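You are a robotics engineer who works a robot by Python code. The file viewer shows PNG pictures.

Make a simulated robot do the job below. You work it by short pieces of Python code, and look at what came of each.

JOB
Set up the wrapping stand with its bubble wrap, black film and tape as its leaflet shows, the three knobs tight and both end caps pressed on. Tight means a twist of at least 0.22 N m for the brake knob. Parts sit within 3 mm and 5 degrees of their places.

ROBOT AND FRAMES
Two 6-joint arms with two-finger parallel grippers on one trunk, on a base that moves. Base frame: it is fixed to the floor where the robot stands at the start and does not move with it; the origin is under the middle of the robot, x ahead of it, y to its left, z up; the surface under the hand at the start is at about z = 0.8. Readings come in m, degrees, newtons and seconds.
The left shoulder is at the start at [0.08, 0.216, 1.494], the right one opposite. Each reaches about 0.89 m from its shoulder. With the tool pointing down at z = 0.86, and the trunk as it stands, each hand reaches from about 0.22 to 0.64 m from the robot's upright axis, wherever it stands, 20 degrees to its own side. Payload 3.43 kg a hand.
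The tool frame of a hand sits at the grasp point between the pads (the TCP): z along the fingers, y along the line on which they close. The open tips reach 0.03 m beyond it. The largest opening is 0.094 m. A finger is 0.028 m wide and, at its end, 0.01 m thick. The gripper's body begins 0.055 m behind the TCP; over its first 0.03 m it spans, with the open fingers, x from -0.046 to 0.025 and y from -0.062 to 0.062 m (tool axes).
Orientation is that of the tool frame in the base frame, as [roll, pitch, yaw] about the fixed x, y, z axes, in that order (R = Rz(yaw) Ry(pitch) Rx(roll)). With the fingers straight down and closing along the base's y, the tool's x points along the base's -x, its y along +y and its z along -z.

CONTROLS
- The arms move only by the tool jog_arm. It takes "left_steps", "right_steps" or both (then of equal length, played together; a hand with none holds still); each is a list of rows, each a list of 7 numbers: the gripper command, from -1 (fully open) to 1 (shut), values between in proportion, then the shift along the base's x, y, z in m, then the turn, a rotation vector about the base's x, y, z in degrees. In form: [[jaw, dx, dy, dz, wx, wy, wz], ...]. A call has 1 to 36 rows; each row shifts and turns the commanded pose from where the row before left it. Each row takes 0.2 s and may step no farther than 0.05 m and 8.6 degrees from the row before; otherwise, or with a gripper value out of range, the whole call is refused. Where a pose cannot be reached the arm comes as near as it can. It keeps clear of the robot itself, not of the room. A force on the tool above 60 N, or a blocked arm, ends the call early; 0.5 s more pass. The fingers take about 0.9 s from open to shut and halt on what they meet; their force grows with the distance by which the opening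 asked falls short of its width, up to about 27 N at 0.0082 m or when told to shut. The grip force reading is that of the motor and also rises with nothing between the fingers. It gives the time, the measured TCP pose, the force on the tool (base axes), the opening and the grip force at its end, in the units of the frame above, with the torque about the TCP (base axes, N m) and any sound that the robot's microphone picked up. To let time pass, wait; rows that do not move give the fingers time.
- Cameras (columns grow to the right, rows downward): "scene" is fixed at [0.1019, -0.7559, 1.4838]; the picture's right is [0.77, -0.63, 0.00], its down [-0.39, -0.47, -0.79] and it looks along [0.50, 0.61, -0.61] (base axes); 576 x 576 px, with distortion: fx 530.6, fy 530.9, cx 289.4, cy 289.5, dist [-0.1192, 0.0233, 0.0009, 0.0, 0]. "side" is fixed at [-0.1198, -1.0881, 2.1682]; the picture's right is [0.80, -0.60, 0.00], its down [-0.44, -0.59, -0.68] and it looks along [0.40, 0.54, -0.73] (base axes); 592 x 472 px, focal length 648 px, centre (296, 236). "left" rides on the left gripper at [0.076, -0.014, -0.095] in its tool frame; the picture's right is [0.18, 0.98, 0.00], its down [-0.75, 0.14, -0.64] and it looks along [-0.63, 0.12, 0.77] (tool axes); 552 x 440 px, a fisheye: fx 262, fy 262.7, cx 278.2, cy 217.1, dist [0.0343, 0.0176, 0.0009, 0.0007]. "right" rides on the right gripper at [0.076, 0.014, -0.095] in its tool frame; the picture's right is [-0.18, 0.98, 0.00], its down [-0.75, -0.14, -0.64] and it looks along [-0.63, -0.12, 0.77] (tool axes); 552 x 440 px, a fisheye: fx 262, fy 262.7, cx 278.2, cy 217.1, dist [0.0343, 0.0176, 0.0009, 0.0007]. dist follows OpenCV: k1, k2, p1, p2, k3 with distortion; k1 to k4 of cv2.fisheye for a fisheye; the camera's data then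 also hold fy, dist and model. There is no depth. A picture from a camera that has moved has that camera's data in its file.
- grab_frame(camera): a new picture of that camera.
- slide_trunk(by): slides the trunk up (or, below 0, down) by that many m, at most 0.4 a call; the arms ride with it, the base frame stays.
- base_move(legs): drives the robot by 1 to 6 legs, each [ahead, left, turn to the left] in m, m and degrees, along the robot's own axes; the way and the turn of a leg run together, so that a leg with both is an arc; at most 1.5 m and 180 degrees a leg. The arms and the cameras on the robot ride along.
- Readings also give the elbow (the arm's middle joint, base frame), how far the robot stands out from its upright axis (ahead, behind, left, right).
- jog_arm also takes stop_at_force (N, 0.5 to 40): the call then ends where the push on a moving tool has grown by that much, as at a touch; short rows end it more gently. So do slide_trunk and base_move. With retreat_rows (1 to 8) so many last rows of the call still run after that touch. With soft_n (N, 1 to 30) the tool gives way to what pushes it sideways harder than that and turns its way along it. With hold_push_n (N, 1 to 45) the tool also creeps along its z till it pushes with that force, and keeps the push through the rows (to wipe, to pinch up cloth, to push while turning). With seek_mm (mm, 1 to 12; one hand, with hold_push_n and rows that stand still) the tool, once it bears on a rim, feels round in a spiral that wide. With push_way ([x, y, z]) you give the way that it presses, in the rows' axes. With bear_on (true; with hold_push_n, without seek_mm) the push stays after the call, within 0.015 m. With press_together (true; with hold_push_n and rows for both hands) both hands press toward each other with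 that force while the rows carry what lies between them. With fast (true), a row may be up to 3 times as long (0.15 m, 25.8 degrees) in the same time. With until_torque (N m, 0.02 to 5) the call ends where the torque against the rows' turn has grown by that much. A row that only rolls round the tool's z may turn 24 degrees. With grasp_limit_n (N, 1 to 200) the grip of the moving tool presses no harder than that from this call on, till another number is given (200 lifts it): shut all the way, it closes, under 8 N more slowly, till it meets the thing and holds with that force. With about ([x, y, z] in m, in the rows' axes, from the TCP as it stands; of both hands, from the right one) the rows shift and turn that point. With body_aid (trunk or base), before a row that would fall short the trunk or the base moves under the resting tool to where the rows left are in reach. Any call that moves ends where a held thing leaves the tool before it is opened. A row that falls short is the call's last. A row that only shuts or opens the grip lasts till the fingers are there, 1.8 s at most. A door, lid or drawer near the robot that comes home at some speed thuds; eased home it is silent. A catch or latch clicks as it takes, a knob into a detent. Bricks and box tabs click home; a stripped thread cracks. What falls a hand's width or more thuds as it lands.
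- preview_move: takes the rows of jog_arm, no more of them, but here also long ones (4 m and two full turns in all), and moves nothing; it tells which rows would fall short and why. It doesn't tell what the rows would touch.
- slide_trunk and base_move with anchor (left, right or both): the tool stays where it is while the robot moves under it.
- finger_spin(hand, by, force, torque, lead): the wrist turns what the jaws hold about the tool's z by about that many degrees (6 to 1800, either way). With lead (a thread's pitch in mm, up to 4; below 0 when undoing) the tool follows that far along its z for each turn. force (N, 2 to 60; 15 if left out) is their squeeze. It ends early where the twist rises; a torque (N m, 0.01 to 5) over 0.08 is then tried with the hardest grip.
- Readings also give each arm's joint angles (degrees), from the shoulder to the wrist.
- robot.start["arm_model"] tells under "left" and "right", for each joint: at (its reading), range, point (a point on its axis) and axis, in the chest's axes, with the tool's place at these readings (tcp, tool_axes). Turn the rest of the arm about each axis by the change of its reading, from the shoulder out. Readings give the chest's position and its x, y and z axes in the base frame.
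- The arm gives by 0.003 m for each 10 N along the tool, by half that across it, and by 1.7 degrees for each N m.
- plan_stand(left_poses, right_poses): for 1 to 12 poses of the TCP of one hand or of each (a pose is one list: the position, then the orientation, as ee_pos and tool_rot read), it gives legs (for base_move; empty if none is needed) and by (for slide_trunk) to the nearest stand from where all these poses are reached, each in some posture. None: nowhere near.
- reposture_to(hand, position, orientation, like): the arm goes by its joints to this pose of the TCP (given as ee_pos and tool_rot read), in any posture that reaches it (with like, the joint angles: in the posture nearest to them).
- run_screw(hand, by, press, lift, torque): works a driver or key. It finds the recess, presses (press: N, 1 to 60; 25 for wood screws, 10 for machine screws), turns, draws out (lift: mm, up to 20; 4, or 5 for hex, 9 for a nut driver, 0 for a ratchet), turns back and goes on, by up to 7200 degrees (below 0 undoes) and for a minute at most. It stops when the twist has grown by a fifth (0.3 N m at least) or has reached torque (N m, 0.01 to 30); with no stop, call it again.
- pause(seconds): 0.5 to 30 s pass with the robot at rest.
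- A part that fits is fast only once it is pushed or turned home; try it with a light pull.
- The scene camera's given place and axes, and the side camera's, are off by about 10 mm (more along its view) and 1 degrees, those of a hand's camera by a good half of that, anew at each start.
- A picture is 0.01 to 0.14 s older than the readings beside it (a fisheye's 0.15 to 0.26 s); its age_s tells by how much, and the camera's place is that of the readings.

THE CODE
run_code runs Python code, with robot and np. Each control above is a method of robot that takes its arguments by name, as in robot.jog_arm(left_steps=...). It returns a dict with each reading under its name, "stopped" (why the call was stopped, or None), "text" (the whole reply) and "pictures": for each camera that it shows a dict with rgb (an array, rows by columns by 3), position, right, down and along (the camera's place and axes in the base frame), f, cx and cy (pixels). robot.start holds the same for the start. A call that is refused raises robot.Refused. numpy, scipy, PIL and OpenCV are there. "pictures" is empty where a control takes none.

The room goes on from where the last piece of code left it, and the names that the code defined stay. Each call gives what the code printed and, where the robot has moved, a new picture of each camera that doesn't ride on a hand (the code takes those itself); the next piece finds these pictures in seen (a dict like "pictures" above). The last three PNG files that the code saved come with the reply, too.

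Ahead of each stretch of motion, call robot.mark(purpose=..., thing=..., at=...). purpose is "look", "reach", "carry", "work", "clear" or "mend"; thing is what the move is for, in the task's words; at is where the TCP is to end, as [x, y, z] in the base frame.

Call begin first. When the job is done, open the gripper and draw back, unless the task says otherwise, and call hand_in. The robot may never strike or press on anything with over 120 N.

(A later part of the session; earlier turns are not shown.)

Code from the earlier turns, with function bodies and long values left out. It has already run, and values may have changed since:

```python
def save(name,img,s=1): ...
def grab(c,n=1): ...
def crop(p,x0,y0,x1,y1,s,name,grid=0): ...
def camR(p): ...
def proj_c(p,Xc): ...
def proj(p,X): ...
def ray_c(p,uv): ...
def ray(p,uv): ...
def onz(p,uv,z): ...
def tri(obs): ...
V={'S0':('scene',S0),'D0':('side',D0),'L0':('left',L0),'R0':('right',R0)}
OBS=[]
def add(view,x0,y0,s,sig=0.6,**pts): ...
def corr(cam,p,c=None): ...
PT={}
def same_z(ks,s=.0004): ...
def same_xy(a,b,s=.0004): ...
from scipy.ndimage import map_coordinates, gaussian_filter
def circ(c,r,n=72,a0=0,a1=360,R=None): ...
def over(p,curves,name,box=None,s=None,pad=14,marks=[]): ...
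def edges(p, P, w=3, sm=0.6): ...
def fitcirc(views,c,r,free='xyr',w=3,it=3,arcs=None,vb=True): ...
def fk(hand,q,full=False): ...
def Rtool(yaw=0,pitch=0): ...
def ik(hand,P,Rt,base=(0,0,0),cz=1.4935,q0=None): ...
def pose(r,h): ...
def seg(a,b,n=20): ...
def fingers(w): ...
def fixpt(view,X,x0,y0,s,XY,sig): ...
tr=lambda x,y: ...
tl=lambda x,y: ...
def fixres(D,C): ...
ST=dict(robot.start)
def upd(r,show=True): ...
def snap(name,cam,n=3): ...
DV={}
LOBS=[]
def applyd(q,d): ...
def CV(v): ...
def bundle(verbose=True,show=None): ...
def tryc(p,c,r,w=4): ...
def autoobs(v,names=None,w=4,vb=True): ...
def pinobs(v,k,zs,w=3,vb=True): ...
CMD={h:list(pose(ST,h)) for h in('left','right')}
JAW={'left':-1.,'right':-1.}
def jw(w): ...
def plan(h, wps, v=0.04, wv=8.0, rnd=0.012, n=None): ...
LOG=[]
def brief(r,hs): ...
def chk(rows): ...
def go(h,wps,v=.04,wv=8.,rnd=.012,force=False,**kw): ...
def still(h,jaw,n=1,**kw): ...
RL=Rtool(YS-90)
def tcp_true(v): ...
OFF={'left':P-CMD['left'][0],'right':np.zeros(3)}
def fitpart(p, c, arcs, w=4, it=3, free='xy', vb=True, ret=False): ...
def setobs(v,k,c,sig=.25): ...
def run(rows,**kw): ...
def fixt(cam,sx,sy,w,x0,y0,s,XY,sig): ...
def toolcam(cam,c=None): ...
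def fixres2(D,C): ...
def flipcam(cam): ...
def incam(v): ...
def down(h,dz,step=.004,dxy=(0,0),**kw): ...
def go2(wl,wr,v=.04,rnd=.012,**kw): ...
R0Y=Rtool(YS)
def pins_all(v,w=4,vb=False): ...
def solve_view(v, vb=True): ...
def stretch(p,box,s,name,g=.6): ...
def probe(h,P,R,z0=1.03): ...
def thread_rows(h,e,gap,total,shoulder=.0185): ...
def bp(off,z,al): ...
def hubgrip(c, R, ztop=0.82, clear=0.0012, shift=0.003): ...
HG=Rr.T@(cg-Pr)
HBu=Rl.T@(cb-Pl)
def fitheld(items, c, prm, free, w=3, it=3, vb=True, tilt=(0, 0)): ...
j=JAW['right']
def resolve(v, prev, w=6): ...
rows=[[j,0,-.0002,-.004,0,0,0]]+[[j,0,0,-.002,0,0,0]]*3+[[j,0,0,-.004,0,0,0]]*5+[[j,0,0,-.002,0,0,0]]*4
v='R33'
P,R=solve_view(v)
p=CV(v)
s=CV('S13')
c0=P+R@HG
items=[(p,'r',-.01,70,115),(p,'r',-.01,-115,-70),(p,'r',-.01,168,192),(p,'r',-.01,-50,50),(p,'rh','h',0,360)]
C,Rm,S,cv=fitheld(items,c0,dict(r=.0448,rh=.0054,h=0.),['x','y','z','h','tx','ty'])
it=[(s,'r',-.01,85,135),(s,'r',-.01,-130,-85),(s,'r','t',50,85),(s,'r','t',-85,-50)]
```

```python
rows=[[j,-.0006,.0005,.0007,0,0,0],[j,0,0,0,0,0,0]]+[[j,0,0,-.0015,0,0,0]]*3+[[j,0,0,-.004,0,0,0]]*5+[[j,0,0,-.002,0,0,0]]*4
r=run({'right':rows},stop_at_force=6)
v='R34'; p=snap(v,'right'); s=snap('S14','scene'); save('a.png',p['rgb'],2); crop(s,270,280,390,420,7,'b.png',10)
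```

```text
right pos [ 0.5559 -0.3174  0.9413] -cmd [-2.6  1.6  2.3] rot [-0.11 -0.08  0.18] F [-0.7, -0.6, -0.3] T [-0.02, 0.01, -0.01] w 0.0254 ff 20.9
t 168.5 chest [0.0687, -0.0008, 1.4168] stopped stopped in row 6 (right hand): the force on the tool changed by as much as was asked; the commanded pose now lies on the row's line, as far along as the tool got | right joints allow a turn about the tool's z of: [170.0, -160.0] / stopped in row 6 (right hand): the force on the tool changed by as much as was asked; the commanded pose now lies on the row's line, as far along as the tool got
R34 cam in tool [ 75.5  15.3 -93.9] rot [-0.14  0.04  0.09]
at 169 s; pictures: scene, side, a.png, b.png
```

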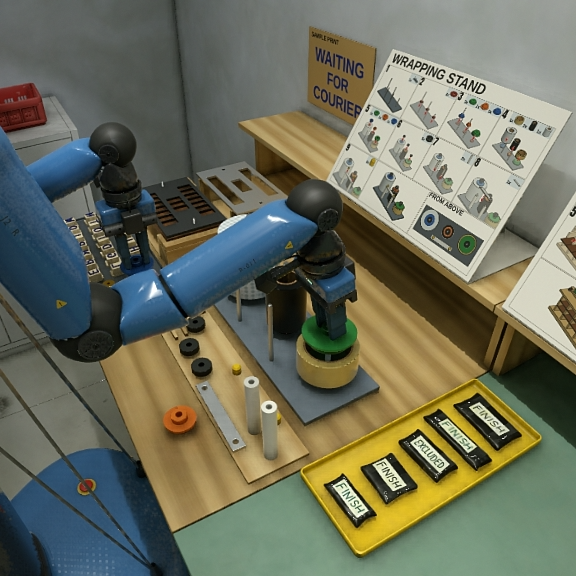

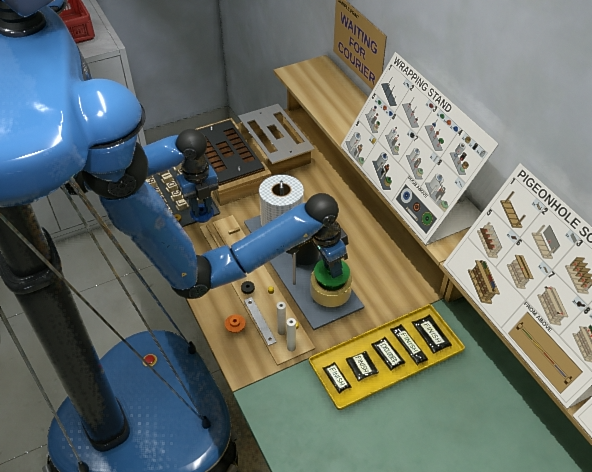

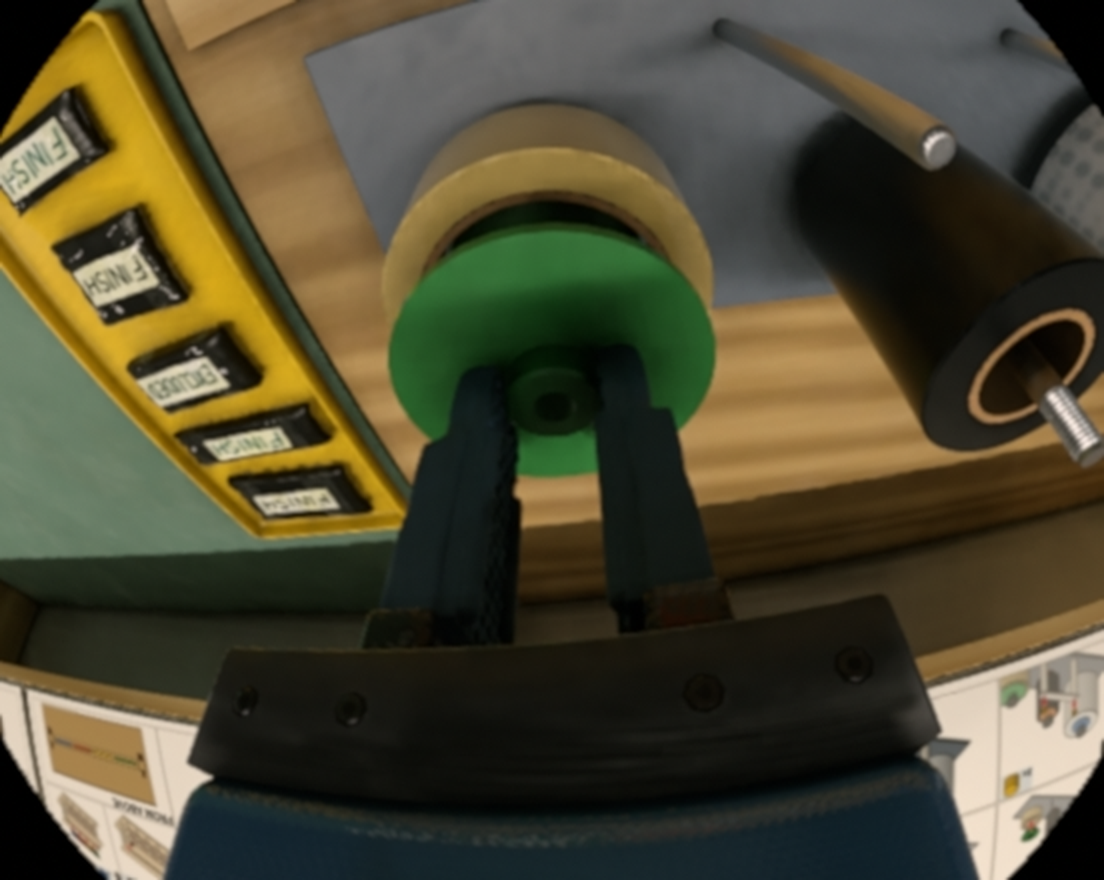

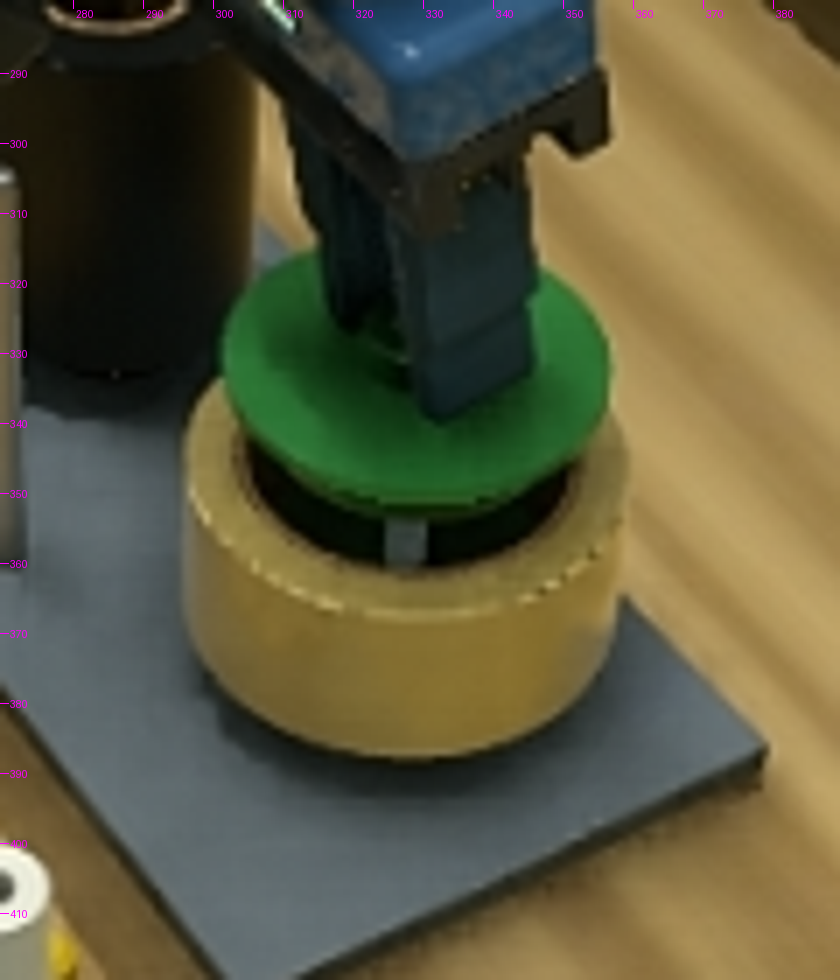

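```python
resolve(v,'R33'); solve_view(v); pinobs(v,'pRt',[.83,.86,.89]); P,R=solve_view(v); p=CV(v); s=CV('S14')
c0=P+R@HG
items=[(p,'r',-.01,70,115),(p,'r',-.01,-115,-70),(p,'r',-.01,168,192),(p,'r',-.01,-50,50),(p,'rh','h',0,360)]
C,Rm,S,cv=fitheld(items,c0,dict(r=.0448,rh=.0054,h=0.),['x','y','z','h','tx','ty']); print('   e',np.round((C+Rm@[0,0,-.03]-PT['sTt'])*1e3,1))
rs=s['right'].copy(); rs[2]=0; rs/=np.linalg.norm(rs)
d=PT['sTt']-s['position']; d[2]=0; d/=np.linalg.norm(d); lat=np.array([d[1],-d[0],0]); print(lat)
for nm,z in(('S11',.9428),('S12',.9268),('S13',.9186),('S14',C[2])):
    s=CV(nm); it=[(s,'r',-.0105,88,125),(s,'r',-.0105,-125,-88),(s,'r','t',55,85),(s,'r','t',-85,-55)]
    Cs,_,S,cv=fitheld(it,np.r_[PT['sTt'][:2],z],dict(r=.0452,t=-.013),['x','y','r'],w=2.5); print('    lat',round((Cs-PT['sTt'])@lat*1e3,2))
over(s,cv+[seg(PT['sTb'],PT['sTt'])],'b.png',box=(290,305,370,380),s=12)
```

```text
R34 pRt [4.6 0.5] 1.00 | sFt [3.  0.7] 0.99 | trFR [ 0.7 -0.4] 1.00 | plNR [ 1.1 -0.4] 1.00
R34 n 4 0 rms 0.64 sd [0.26 0.32 0.28] tcp [ 0.5564 -0.3188  0.9404] off [-2.1  0.2  1.4] rot [ 0.06 -0.08  0.06]
R34 pRt 0.4(d7.9) 0.1(d7.7) 0.1(d7.7)
R34 n 4 3 rms 0.58 sd [0.26 0.32 0.27] tcp [ 0.5564 -0.3188  0.9404] off [-2.   0.2  1.5] rot [ 0.04 -0.1   0.06]
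c [ 0.5574 -0.3183  0.9186] tilt [-0.24  0.14] {'r': 44.8, 'rh': 5.4, 'h': np.float64(0.16)} 11:0.01/0.13 11:0.08/0.17 8:0.05/0.16 23:-0.10/0.39 68:-0.00/0.29
   e [ -0.1   0.2 -20.3]
[ 0.7077 -0.7065  0.    ]
c [ 0.5572 -0.3183  0.9428] tilt [0. 0.] {'r': np.float64(45.12), 't': -13.0} 9:0.09/0.09 9:-0.20/0.46 8:-0.08/0.17 8:0.21/0.28
    lat -0.42
c [ 0.558  -0.318   0.9268] tilt [0. 0.] {'r': np.float64(45.16), 't': -13.0} 9:-0.00/0.10 8:-0.01/0.24 8:0.05/0.24 7:-0.01/0.14
    lat -0.03
c [ 0.559  -0.3176  0.9186] tilt [0. 0.] {'r': np.float64(45.35), 't': -13.0} 9:-0.01/0.08 8:-0.06/0.23 7:-0.01/0.15 7:0.09/0.51
    lat 0.4
c [ 0.5587 -0.3169  0.9186] tilt [0. 0.] {'r': np.float64(45.29), 't': -13.0} 9:0.01/0.09 9:-0.09/0.48 7:-0.11/0.39 7:0.08/0.46
    lat -0.33
b.png box (290, 305, 370, 380) s 12
at 169 s; pictures: b.png
```

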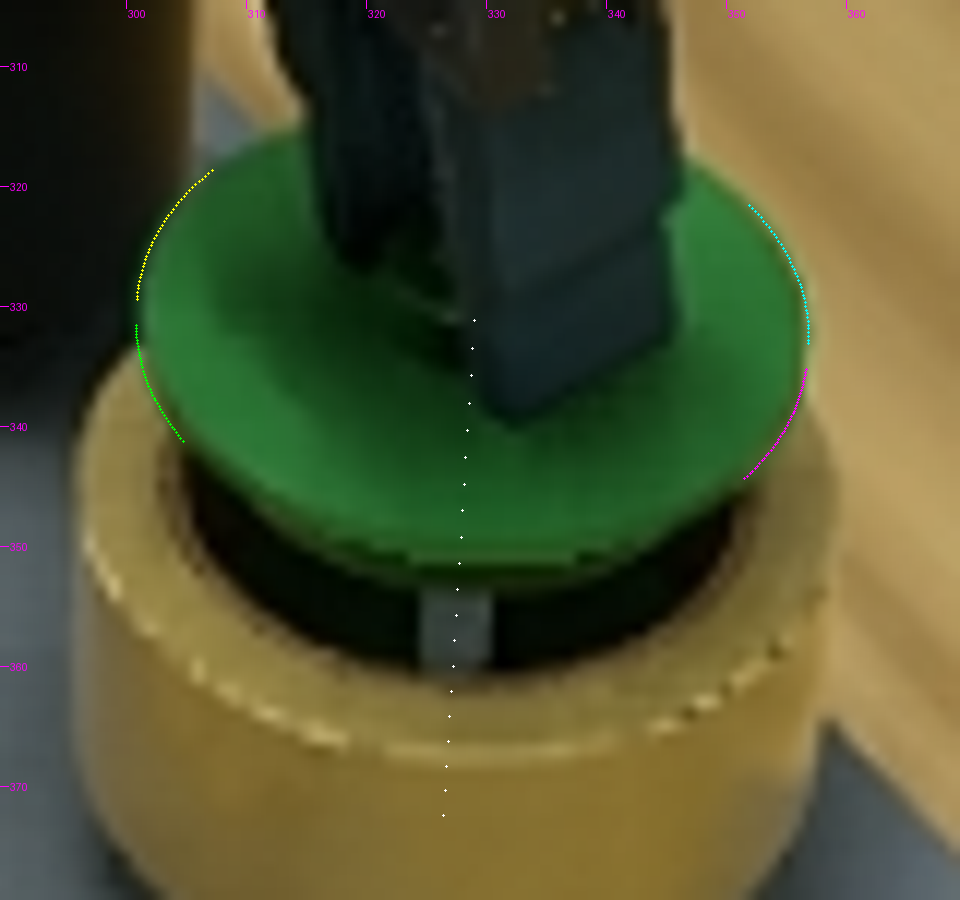

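```python
r=run({'right':[[j,0,0,0,0,0,0]]*4},hold_push_n=5,seek_mm=1.5,push_way=[0,0,-1])
v='R35'; p=snap(v,'right'); s=snap('S15','scene'); save('a.png',p['rgb'],2); crop(s,270,280,390,420,7,'b.png',10)
```

```text
right pos [ 0.5573 -0.3176  0.9149] -cmd [ -1.2   1.4 -24.1] rot [ 0.26 -0.24  0.15] F [-0.1, -0.2, 1.1] T [-0.04, 0.03, 0.03] w 0.0254 ff 21.0
t 175.3 chest [0.0687, -0.0008, 1.4168] stopped stopped in row 4 (right hand): it sank and bears again, or is held from two sides; the commanded pose is now the measured one | right joints allow a turn about the tool's z of: [170.0, -160.0] / the right tool went since the first touch: [-0.0007, -0.0009, -0.0265] / stopped in row 4 (right hand): it sank and bears again, or is held from two sides; the commanded pose is now the measured one
R35 cam in tool [ 77.5  14.9 -94.4] rot [-0.06 -0.06  0.06]
at 175 s; pictures: scene, side, a.png, b.png
```

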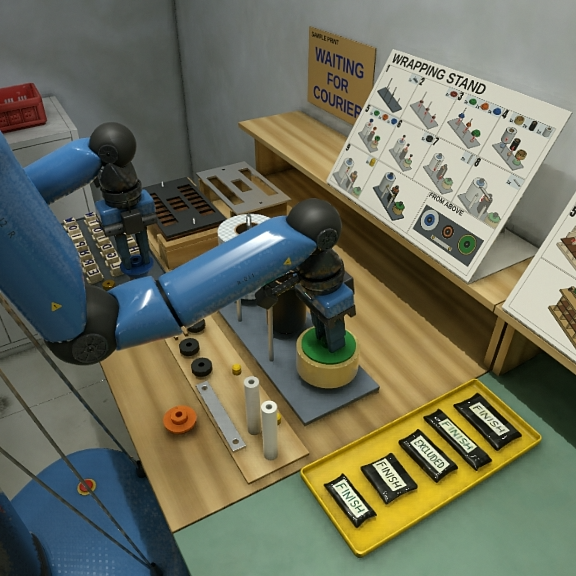

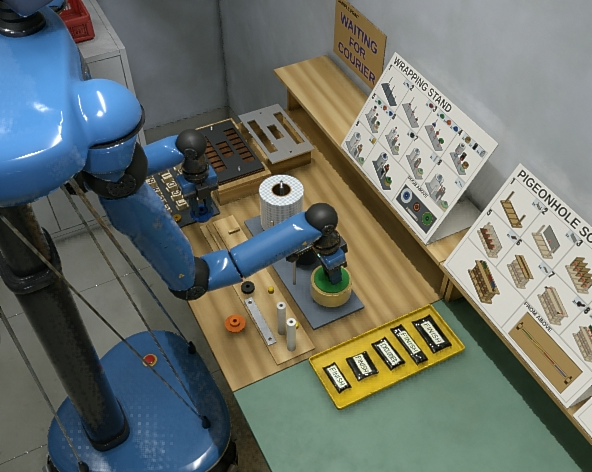

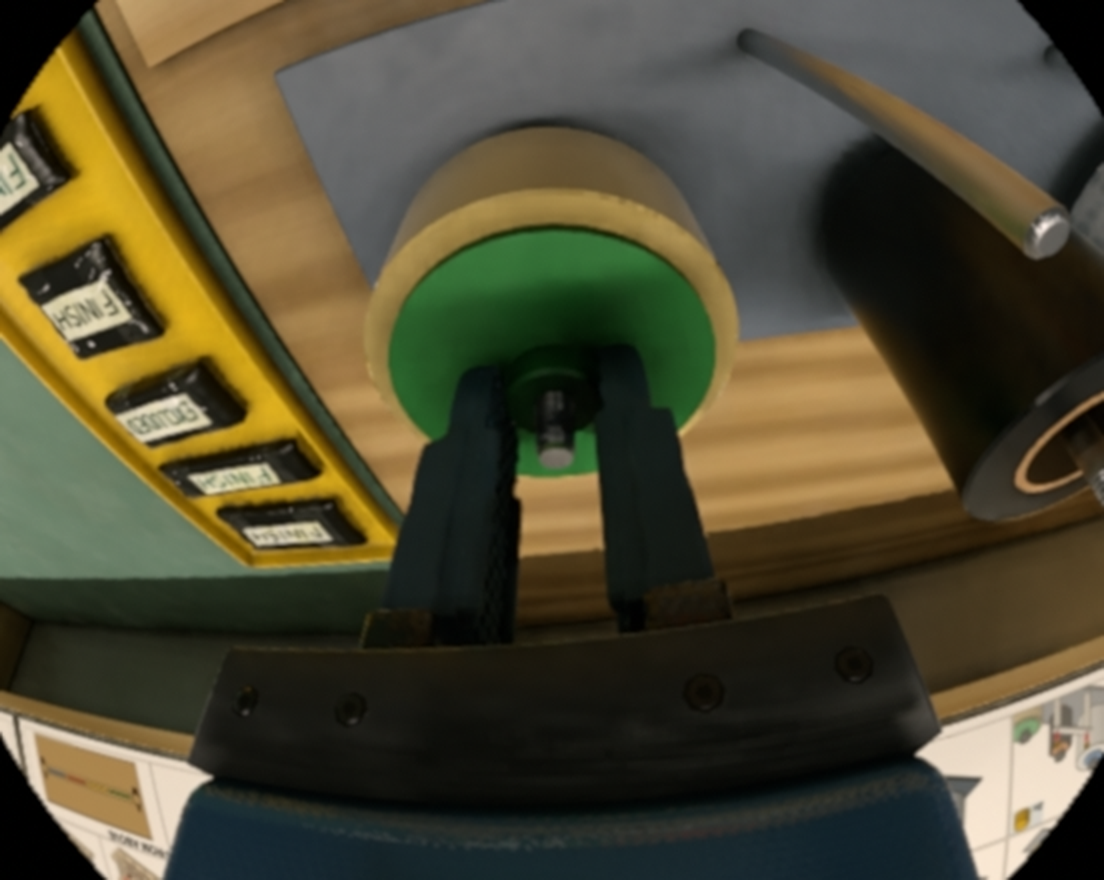

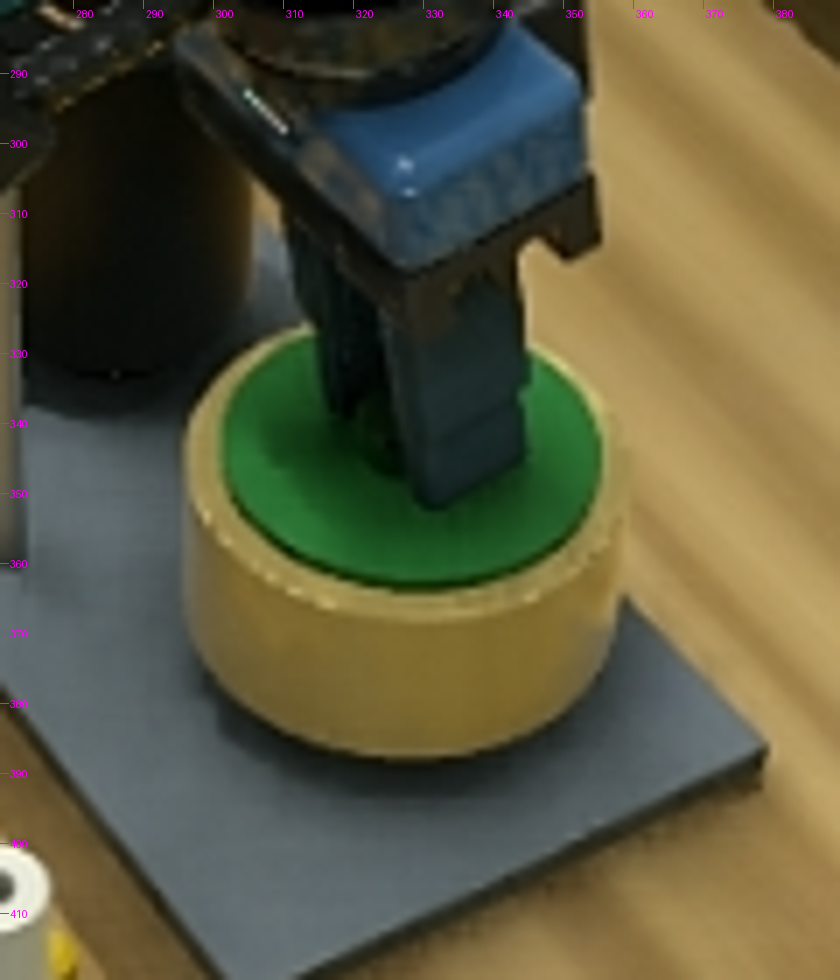

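```python
DV[v]=np.zeros(6); resolve(v,'R34'); solve_view(v); pinobs(v,'pRt',[.83,.86,.89]); P,R=solve_view(v); p=CV(v)
c0=P+R@HG
items=[(p,'r',-.01,70,115),(p,'r',-.01,-115,-70),(p,'r',-.01,-50,50)]
C,Rm,S,cv=fitheld(items,c0,dict(r=.0448),['x','y','z']); print('   e',np.round((C-PT['sTt'])*1e3,1))
over(p,[circ(PT['sTt'],.004),circ(C,.0054),circ(np.r_[PT['sTt'][:2],.893],.0047)],'a.png',box=(245,170,315,245),s=14)
```

```text
R35 pRt [8.3 2.4] 0.96 | trFR [ 0.3 -0.2] 0.99 | plNR [ 1.1 -0.5] 0.99
R35 n 3 0 rms 0.65 sd [0.29 0.4  0.26] tcp [ 0.5559 -0.3194  0.9135] off [-3.4 -1.6  0. ] rot [ 0.29 -0.28  0.06]
R35 pRt 0.2(d8.1) -0.1(d7.5) 0.4(d7.6)
R35 n 3 3 rms 0.62 sd [0.28 0.4  0.25] tcp [ 0.556  -0.3194  0.9135] off [-3.4 -1.6  0. ] rot [ 0.29 -0.29  0.05]
c [ 0.5553 -0.3183  0.892 ] tilt [0. 0.] {'r': 44.8} 11:0.03/0.52 10:-0.03/0.58 25:-0.00/0.34
   e [ -2.1   0.4 -16.9]
a.png box (245, 170, 315, 245) s 14
at 175 s; pictures: a.png
```

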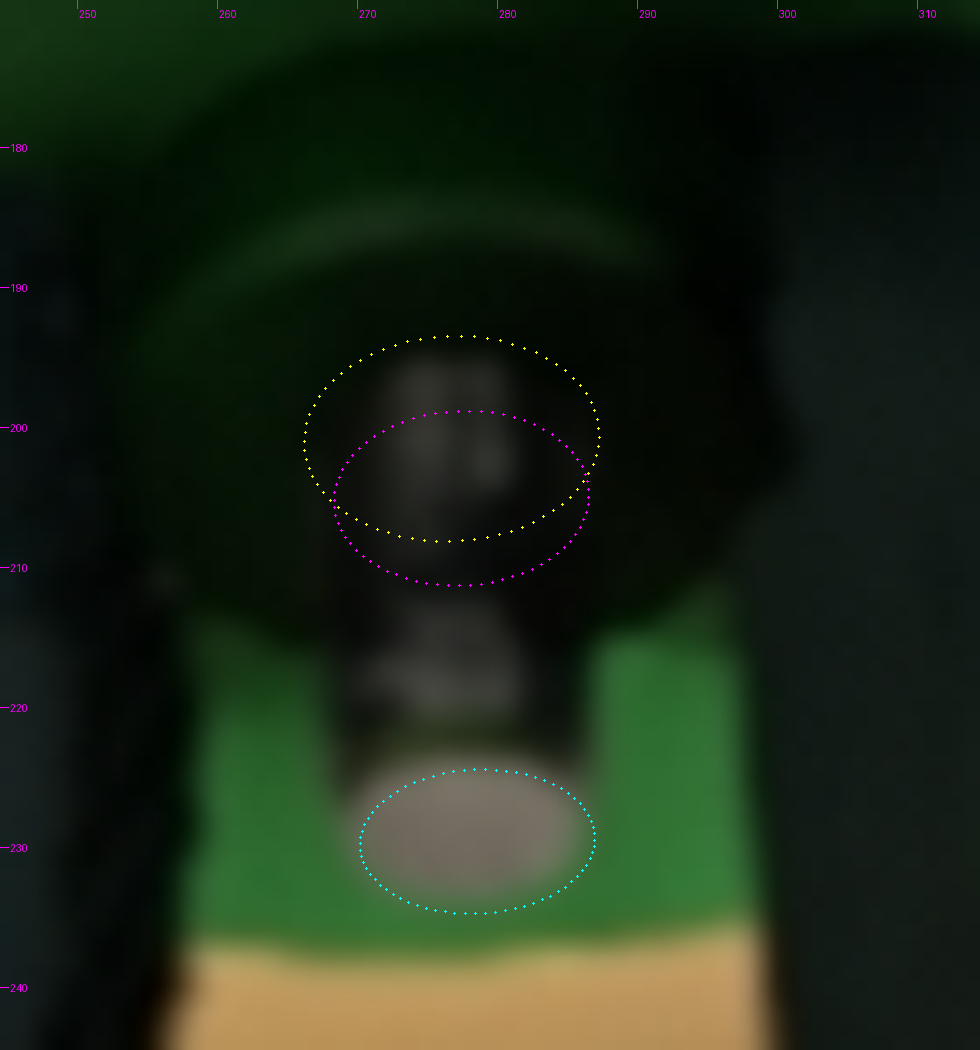

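```python
add(v,245,170,14,sig=.4,sTt=(460,830))
OFF['right']=np.array([-.0018,.0012,.0025]); CMD['right'][0]=pose(ST,'right')[0]-OFF['right']
robot.mark(purpose='clear',thing='green upper cone',at=[.556,-.319,1.003])
r=run({'right':[[jw(.042),0,0,0,0,0,0]]})
z0=ST['chest position'][2]
r=robot.slide_trunk(by=.09); upd(r,False); dz=r['chest position'][2]-z0
for h in CMD: CMD[h][0]=CMD[h][0]+[0,0,dz]
brief(r,['left','right'])
GO=hubgrip(PT['orUp'],R0Y,ztop=.8197)
OFF['left']=np.array([-.002,.004,.003])
TB=PT['sBt']+[0,0,.005+.030]-RL@HBu; print(TB,GO)
wl=[(TB-OFF['left']+[-.06,.025,.003],RL,None),(TB-OFF['left'],RL,None)]
wr=[(np.array([.36,-.255,.985]),R0Y,None),(GO+[0,0,.04]-OFF['right'],R0Y,jw(.042))]
robot.mark(purpose='carry',thing='blue upper cone',at=list(TB-[0,0,.05]))
r=go2(wl,wr,v=.035)
```

```text
right pos [ 0.5574 -0.3175  0.9149] -cmd [-1.7  1.3  2.5] rot [ 0.26 -0.24  0.15] F [-0.1, 0.8, 1.8] T [0.0, 0.02, 0.0] w 0.0423 ff 0.1
t 176.0 chest [0.0686, -0.0006, 1.4168] stopped None | right joints allow a turn about the tool's z of: [170.0, -160.0]
left pos [0.3975 0.0455 1.0373] -cmd [-2.5  5.5  3.7] rot [-0.   0.   0.2] F [-0.6, 0.6, -0.2] T [0.03, 0.02, 0.0] w 0.0248 ff 21.3
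right pos [ 0.5564 -0.3179  1.0024] -cmd [-2.7  0.9  1.4] rot [ 0.26 -0.24  0.15] F [0.5, 0.1, 0.0] T [-0.02, 0.02, 0.02] w 0.0423 ff 0.0
t 177.7 chest [0.0689, -0.0009, 1.5054] stopped None | 
[ 0.599  -0.0423  1.0434] [ 0.3066 -0.2506  0.8509]
left pos [ 0.5999 -0.0413  1.0437] -cmd [-1.1  5.   3.3] rot [-0.01 -0.1   0.2 ] F [0.1, 0.0, 0.1] T [0.01, -0.01, 0.01] w 0.0248 ff 20.7
right pos [ 0.307  -0.2509  0.8924] -cmd [-1.4  0.9  4. ] rot [ 0.14 -0.43  0.  ] F [-0.4, -0.6, 0.1] T [0.01, 0.01, -0.02] w 0.0423 ff 0.0
t 180.7 chest [0.069, -0.0009, 1.5054] stopped None | left joints allow a turn about the tool's z of: [100.0, -240.0] / right joints allow a turn about the tool's z of: [170.0, -170.0]
at 181 s; pictures: scene, side
```

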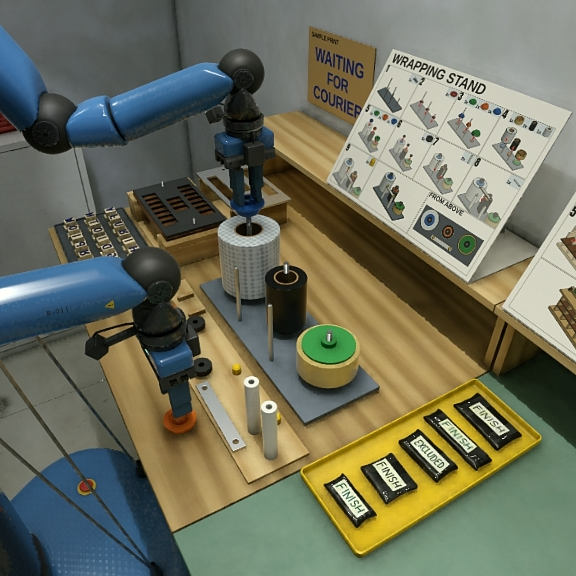

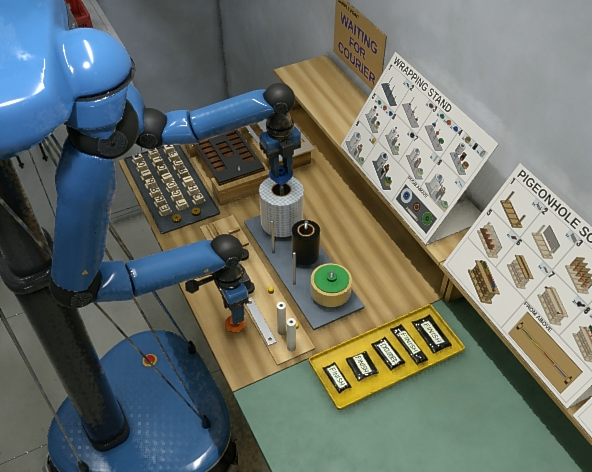

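```python
v='L39'; p=snap(v,'left'); pr=snap('R36','right'); s=snap('S16','scene')
autoobs(v,['kA','kB','kC','barL','barR','slvL','slvR'],w=6); solve_view(v); p=CV(v)
over(p,[np.array([PT[k] for k in('plNL','plFL','sBt','sFt','pRt','pLt','trFL','trNL')])],'a.png',box=(0,0,552,440),s=2)
autoobs('R36',['kA','kB','kC','barL','barR','slvL','slvR','orUp'],w=6); solve_view('R36'); pr=CV('R36')
over(pr,[circ(PT['orUp'],.0054),circ(PT['orUp']-[0,0,.01],.026),np.array([PT[k] for k in('plNR','sTt','sBt','sFt','pRt','pLt','cap1','cap2','trFR','trNR')])],'b.png',box=(0,0,552,440),s=2)
crop(s,215,170,285,250,12,'c.png',10)
```

```text
L39 cam in tool [ 75.6 -16.  -96.8] rot [0.05 0.01 0.16]
R36 cam in tool [ 75.8  12.5 -94.2] rot [-0.18 -0.01 -0.04]
L39 kB[-1.1 -1. ] barL[-1.6 -1. ] barR[-2.4 -1.6]
L39 n 3 0 rms 0.46 sd [0.65 0.61 0.72] tcp [ 0.6001 -0.0409  1.0443] off [-0.9  5.5  3.9] rot [ 0.06 -0.11  0.1 ]
a.png box (0, 0, 552, 440) s 2
R36 kA[ 0.8 -0.6] kB[ 1.  -0.7] kC[ 0.8 -1. ] orUp[ 0.6 -1. ]
R36 n 4 0 rms 0.26 sd [0.3  0.33 0.41] tcp [ 0.3067 -0.2525  0.8923] off [-1.7 -0.7  3.9] rot [ 0.34 -0.43  0.06]
b.png box (0, 0, 552, 440) s 2
at 181 s; pictures: a.png, b.png, c.png
```

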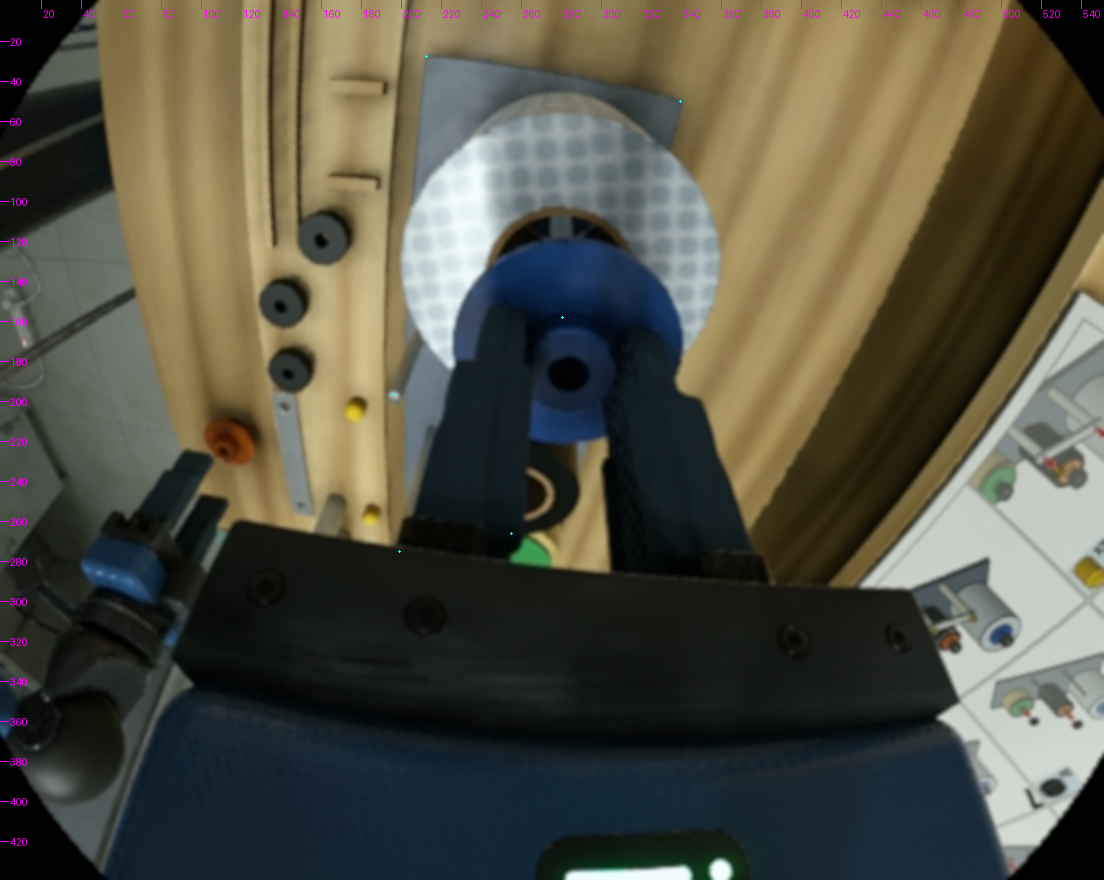

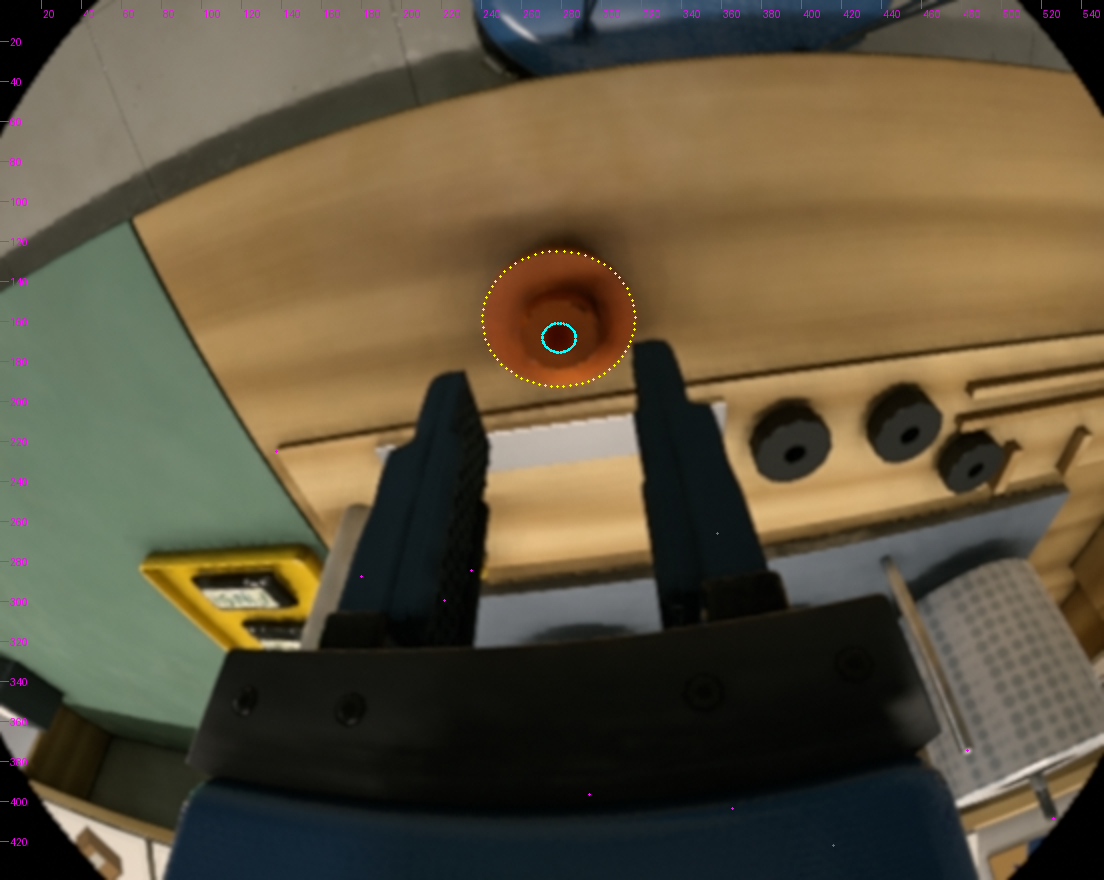

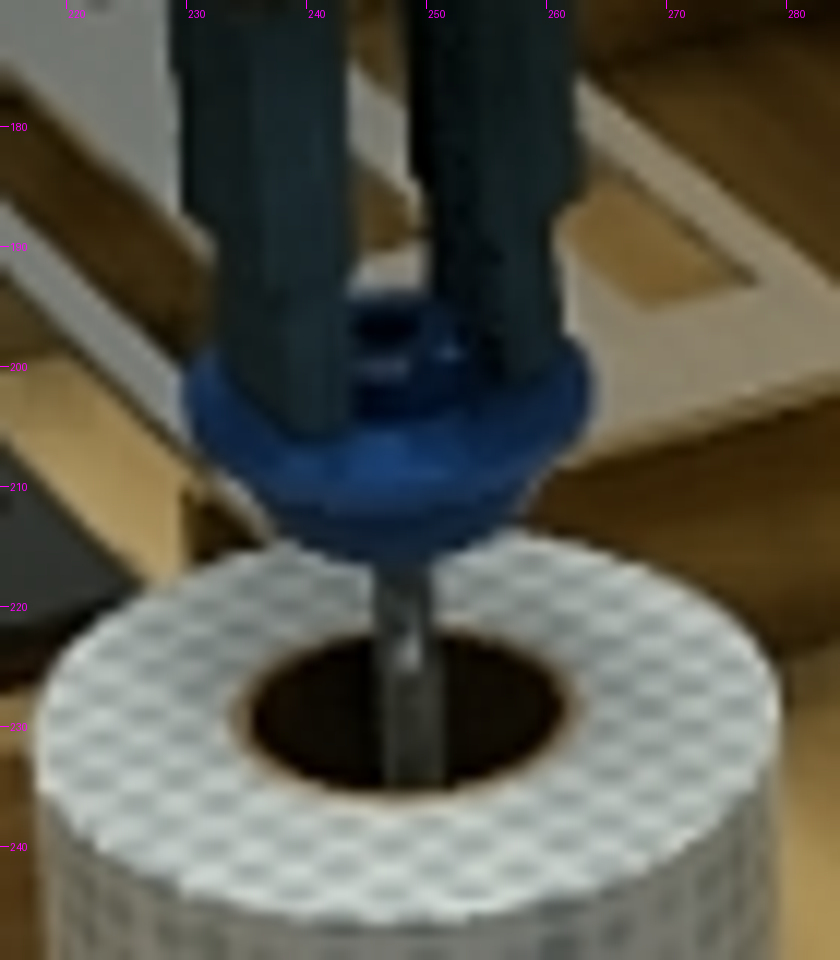

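```python
resolve(v,'L32',w=4); solve_view(v); p=CV(v)
add(v,0,0,2,sig=.6,pLt=(394,395))
autoobs(v,['kA','kB','kC','barL','barR','orUp'],w=3); pinobs(v,'sBt',[.905,.912],w=2); P,R=solve_view(v); p=CV(v)
c0=P+R@HBu; s=CV('S16')
items=[(p,'r',-.0105,70,95),(p,'r',-.0105,-95,-70),(p,'r',-.0105,165,195),(p,'r',-.0135,-60,60),(p,'rh','h',0,360)]
C,Rm,S,cv=fitheld(items,c0,dict(r=.032,rh=.0054,h=0.),['x','y','z','h']); print('   e',np.round((C+Rm@[0,0,-.03]-PT['sBt'])*1e3,1))
d=PT['sBt']-s['position']; d[2]=0; d/=np.linalg.norm(d); lat=np.array([d[1],-d[0],0]); print(lat,'hand lat',(C-PT['sBt'])@lat*1e3)
it=[(s,'r',-.0105,88,115),(s,'r',-.0105,-115,-88),(s,'r','t',60,88),(s,'r','t',-88,-60)]
Cs,_,S,cs=fitheld(it,C,dict(r=.032,t=-.0135),['x','y','r'],w=2.5); print('    lat',round((Cs-PT['sBt'])@lat*1e3,2))
pinobs('S16','sBt',[.945,.95,.974,.977],w=2); LOBS[:]=[o for o in LOBS if o[0]!='S16']
over(p,cv+[seg(PT['sBb'],PT['sBt'],60),circ(np.r_[PT['sBt'][:2],.9555],.021)],'a.png',box=(215,90,355,230),s=7)
over(s,cs+[seg(PT['sBb'],PT['sBt'],60)],'c.png',box=(215,185,285,250),s=12)
```

```text
L39 plNL [ 1.2 -0.2] 0.98 | plFL [ 1.  -0.4] 0.99 | sBt [-6.7 -6.9] 0.62
L39 n 5 0 rms 0.54 sd [0.55 0.52 0.68] tcp [ 0.5997 -0.0412  1.0437] off [-1.3  5.1  3.3] rot [ 0.05 -0.09  0.12]
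L39 kB[ 0.  -0.3] barR[-0.6  0. ]
L39 sBt 0.1(d9.8) -2.6(d10.4)
L39 n 6 2 rms 1.64 sd [0.46 0.49 0.61] tcp [ 0.5999 -0.0411  1.0439] off [-1.   5.2  3.5] rot [ 0.06 -0.08  0.1 ]
c [ 0.5998 -0.0404  1.0237] tilt [0. 0.] {'r': 32.0, 'rh': 5.4, 'h': np.float64(-0.13)} 8:0.14/0.28 8:-0.06/0.10 8:-0.61/0.43 27:-0.27/0.48 90:0.10/0.10
   e [0.9 2.4 7.4]
[ 0.8281 -0.5606  0.    ] hand lat -0.5855827909106424
c [ 0.6001 -0.0397  1.0237] tilt [0. 0.] {'r': np.float64(31.73), 't': -13.5} 8:0.01/0.04 8:-0.09/0.26 8:-0.08/0.15 5:0.20/0.11
    lat -0.76
S16 sBt -0.1(d9.8) -0.2(d9.8) -0.0(d10.1) -0.0(d9.7)
a.png box (215, 90, 355, 230) s 7
c.png box (215, 185, 285, 250) s 12
at 181 s; pictures: a.png, c.png
```

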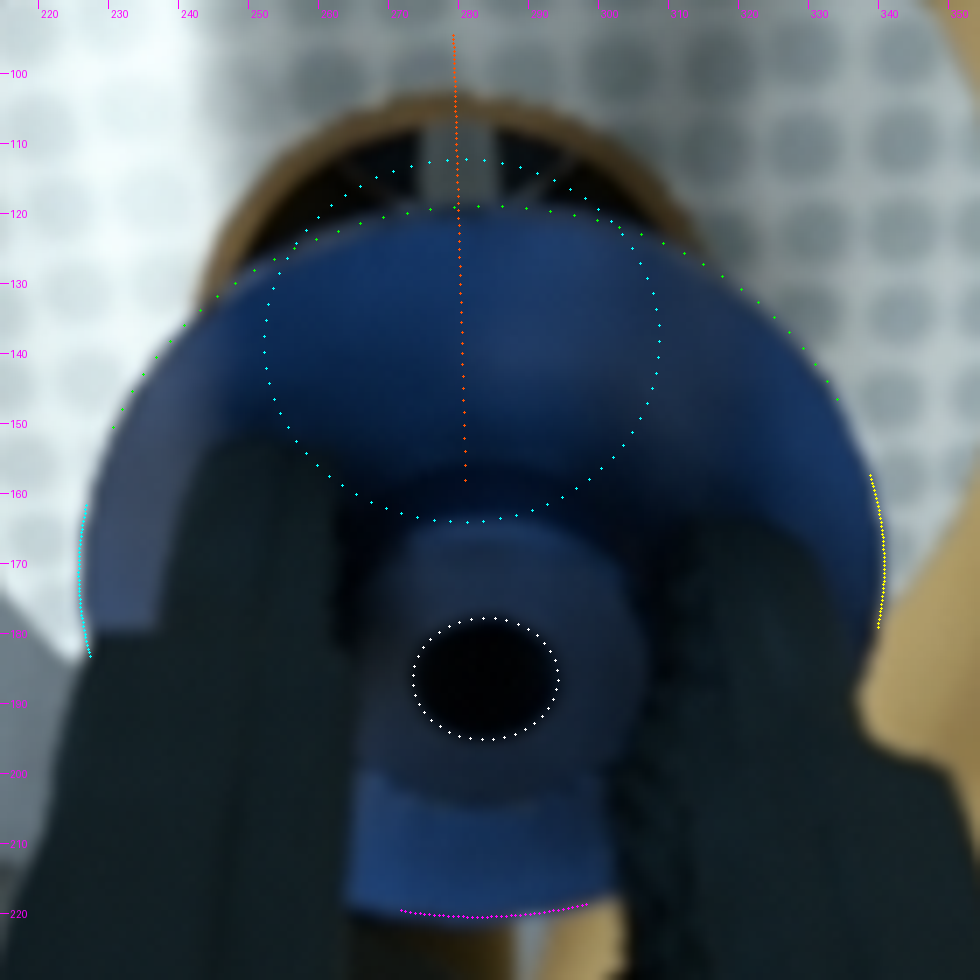

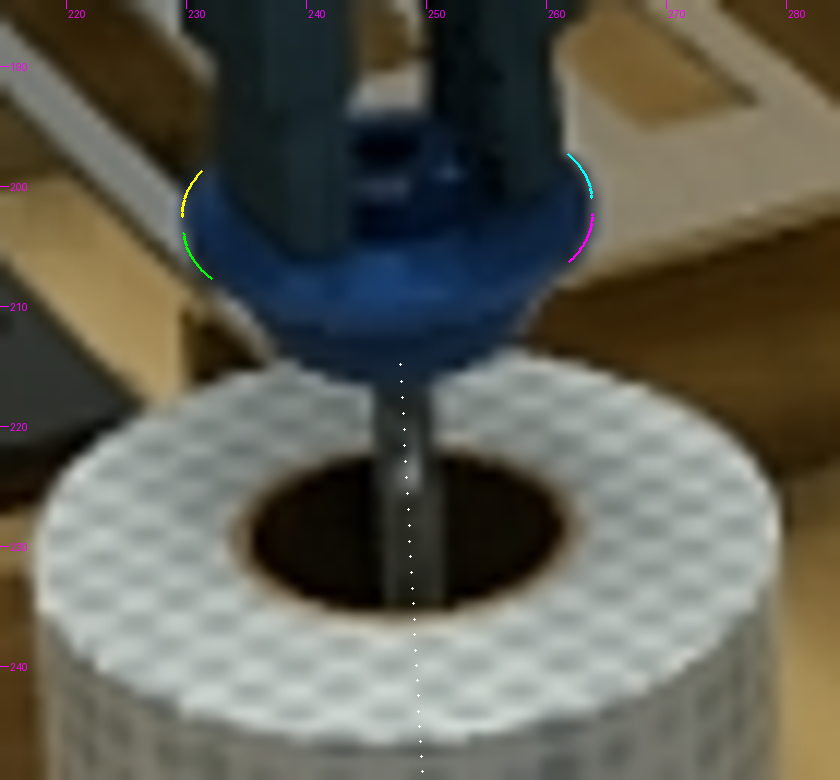

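```python
Pr,Rr=tcp_true('R36'); dr=GO-Pr; print(dr)
j=JAW['left']
rl=[[j,-.0007,-.0019,-.0015,0,0,0],[j,0,0,-.002,0,0,0]]+[[j,0,0,-.0023,0,0,0]]*7
n=9; wts=np.array([1,1,1,1,1,1,1,.7,.5]); wts/=wts.sum()
rr=np.c_[np.linspace(JAW['right'],jw(.036),n),np.outer(wts,dr),np.zeros((n,3))]
r=run({'left':rl,'right':rr},stop_at_force=4)
v='L40'; p=snap(v,'left'); s=snap('S17','scene'); pr=snap('R37','right')
resolve(v,'L39',w=5); solve_view(v); autoobs(v,['kA','kB','kC','barL','barR'],w=3); P,R=solve_view(v); p=CV(v)
c0=P+R@HBu; print('geo e',np.round((c0-PT['sBt'])*1e3,1))
items=[(p,'r',-.0105,70,95),(p,'r',-.0105,-95,-70),(p,'r',-.0105,165,195),(p,'r',-.0135,-60,60),(p,'rh','h',0,360)]
C,Rm,S,cv=fitheld(items,c0,dict(r=.032,rh=.0054,h=0.),['x','y','z','h']); print('   e',np.round((C+Rm@[0,0,-.03]-PT['sBt'])*1e3,1),'hand lat',(C-PT['sBt'])@lat*1e3)
it=[(s,'r',-.0105,88,115),(s,'r',-.0105,-115,-88),(s,'r','t',60,88),(s,'r','t',-88,-60)]
Cs,_,S,cs=fitheld(it,C,dict(r=.032,t=-.0135),['x','y','r'],w=2.5); print('    lat',round((Cs-PT['sBt'])@lat*1e3,2))
crop(pr,170,90,390,290,4,'a.png',20); over(s,cs+[seg(PT['sBb'],PT['sBt'],60)],'c.png',box=(215,185,285,250),s=12)
```

```text
[-0.0001  0.0019 -0.0414]
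left pos [ 0.5973 -0.0441  1.0235] -cmd [-3.   4.1  2.7] rot [-0.11 -0.08  0.2 ] F [1.2, -2.1, -1.1] T [-0.03, -0.01, -0.01] w 0.0248 ff 21.3
right pos [ 0.3059 -0.2483  0.8508] -cmd [-2.3  1.7  3.8] rot [ 0.35 -0.36  0.  ] F [-1.3, -1.3, -1.1] T [0.02, -0.03, -0.01] w 0.0364 ff 0.0
t 183.0 chest [0.0692, -0.0012, 1.5054] stopped None | left joints allow a turn about the tool's z of: [100.0, -240.0] / right joints allow a turn about the tool's z of: [170.0, -170.0]
L40 cam in tool [ 77.4 -15.1 -93.6] rot [-0.07  0.06  0.21]
R37 cam in tool [ 75.4  13.5 -94.4] rot [ 0.05  0.08 -0.04]
L40 plNL [ 0.  -0.9] 0.99 | plFL [-0.4 -0.8] 0.99 | pLt [ 0.7 -2.4] 0.84
L40 n 2 0 rms 0.30 sd [0.55 0.6  0.75] tcp [ 0.598  -0.0433  1.0214] off [-2.3  5.   0.6] rot [-0.12 -0.15 -0.01]
L40 kA[0.  0.4] kB[0.3 0.6] kC[0.4 0.8] barR[-0.3  1.5]
L40 n 6 0 rms 0.38 sd [0.51 0.5  0.57] tcp [ 0.5982 -0.0432  1.0218] off [-2.1  5.   1.1] rot [-0.15 -0.13  0.06]
geo e [-0.8 -1.  13.5]
c [ 0.5981 -0.0427  1.0018] tilt [0. 0.] {'r': 32.0, 'rh': 5.4, 'h': np.float64(-0.41)} 8:0.09/0.37 8:-0.04/0.12 8:-0.63/0.38 26:-0.67/0.75 90:0.10/0.15
   e [ -0.8   0.1 -14.5] hand lat -0.7207781725277529
c [ 0.599  -0.0404  1.0018] tilt [0. 0.] {'r': np.float64(32.79), 't': -13.5} 7:0.09/0.07 8:-0.17/0.51 8:-0.12/0.17 8:0.07/0.13
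    lat -1.23
c.png box (215, 185, 285, 250) s 12
at 183 s; pictures: scene, side, a.png, c.png
```

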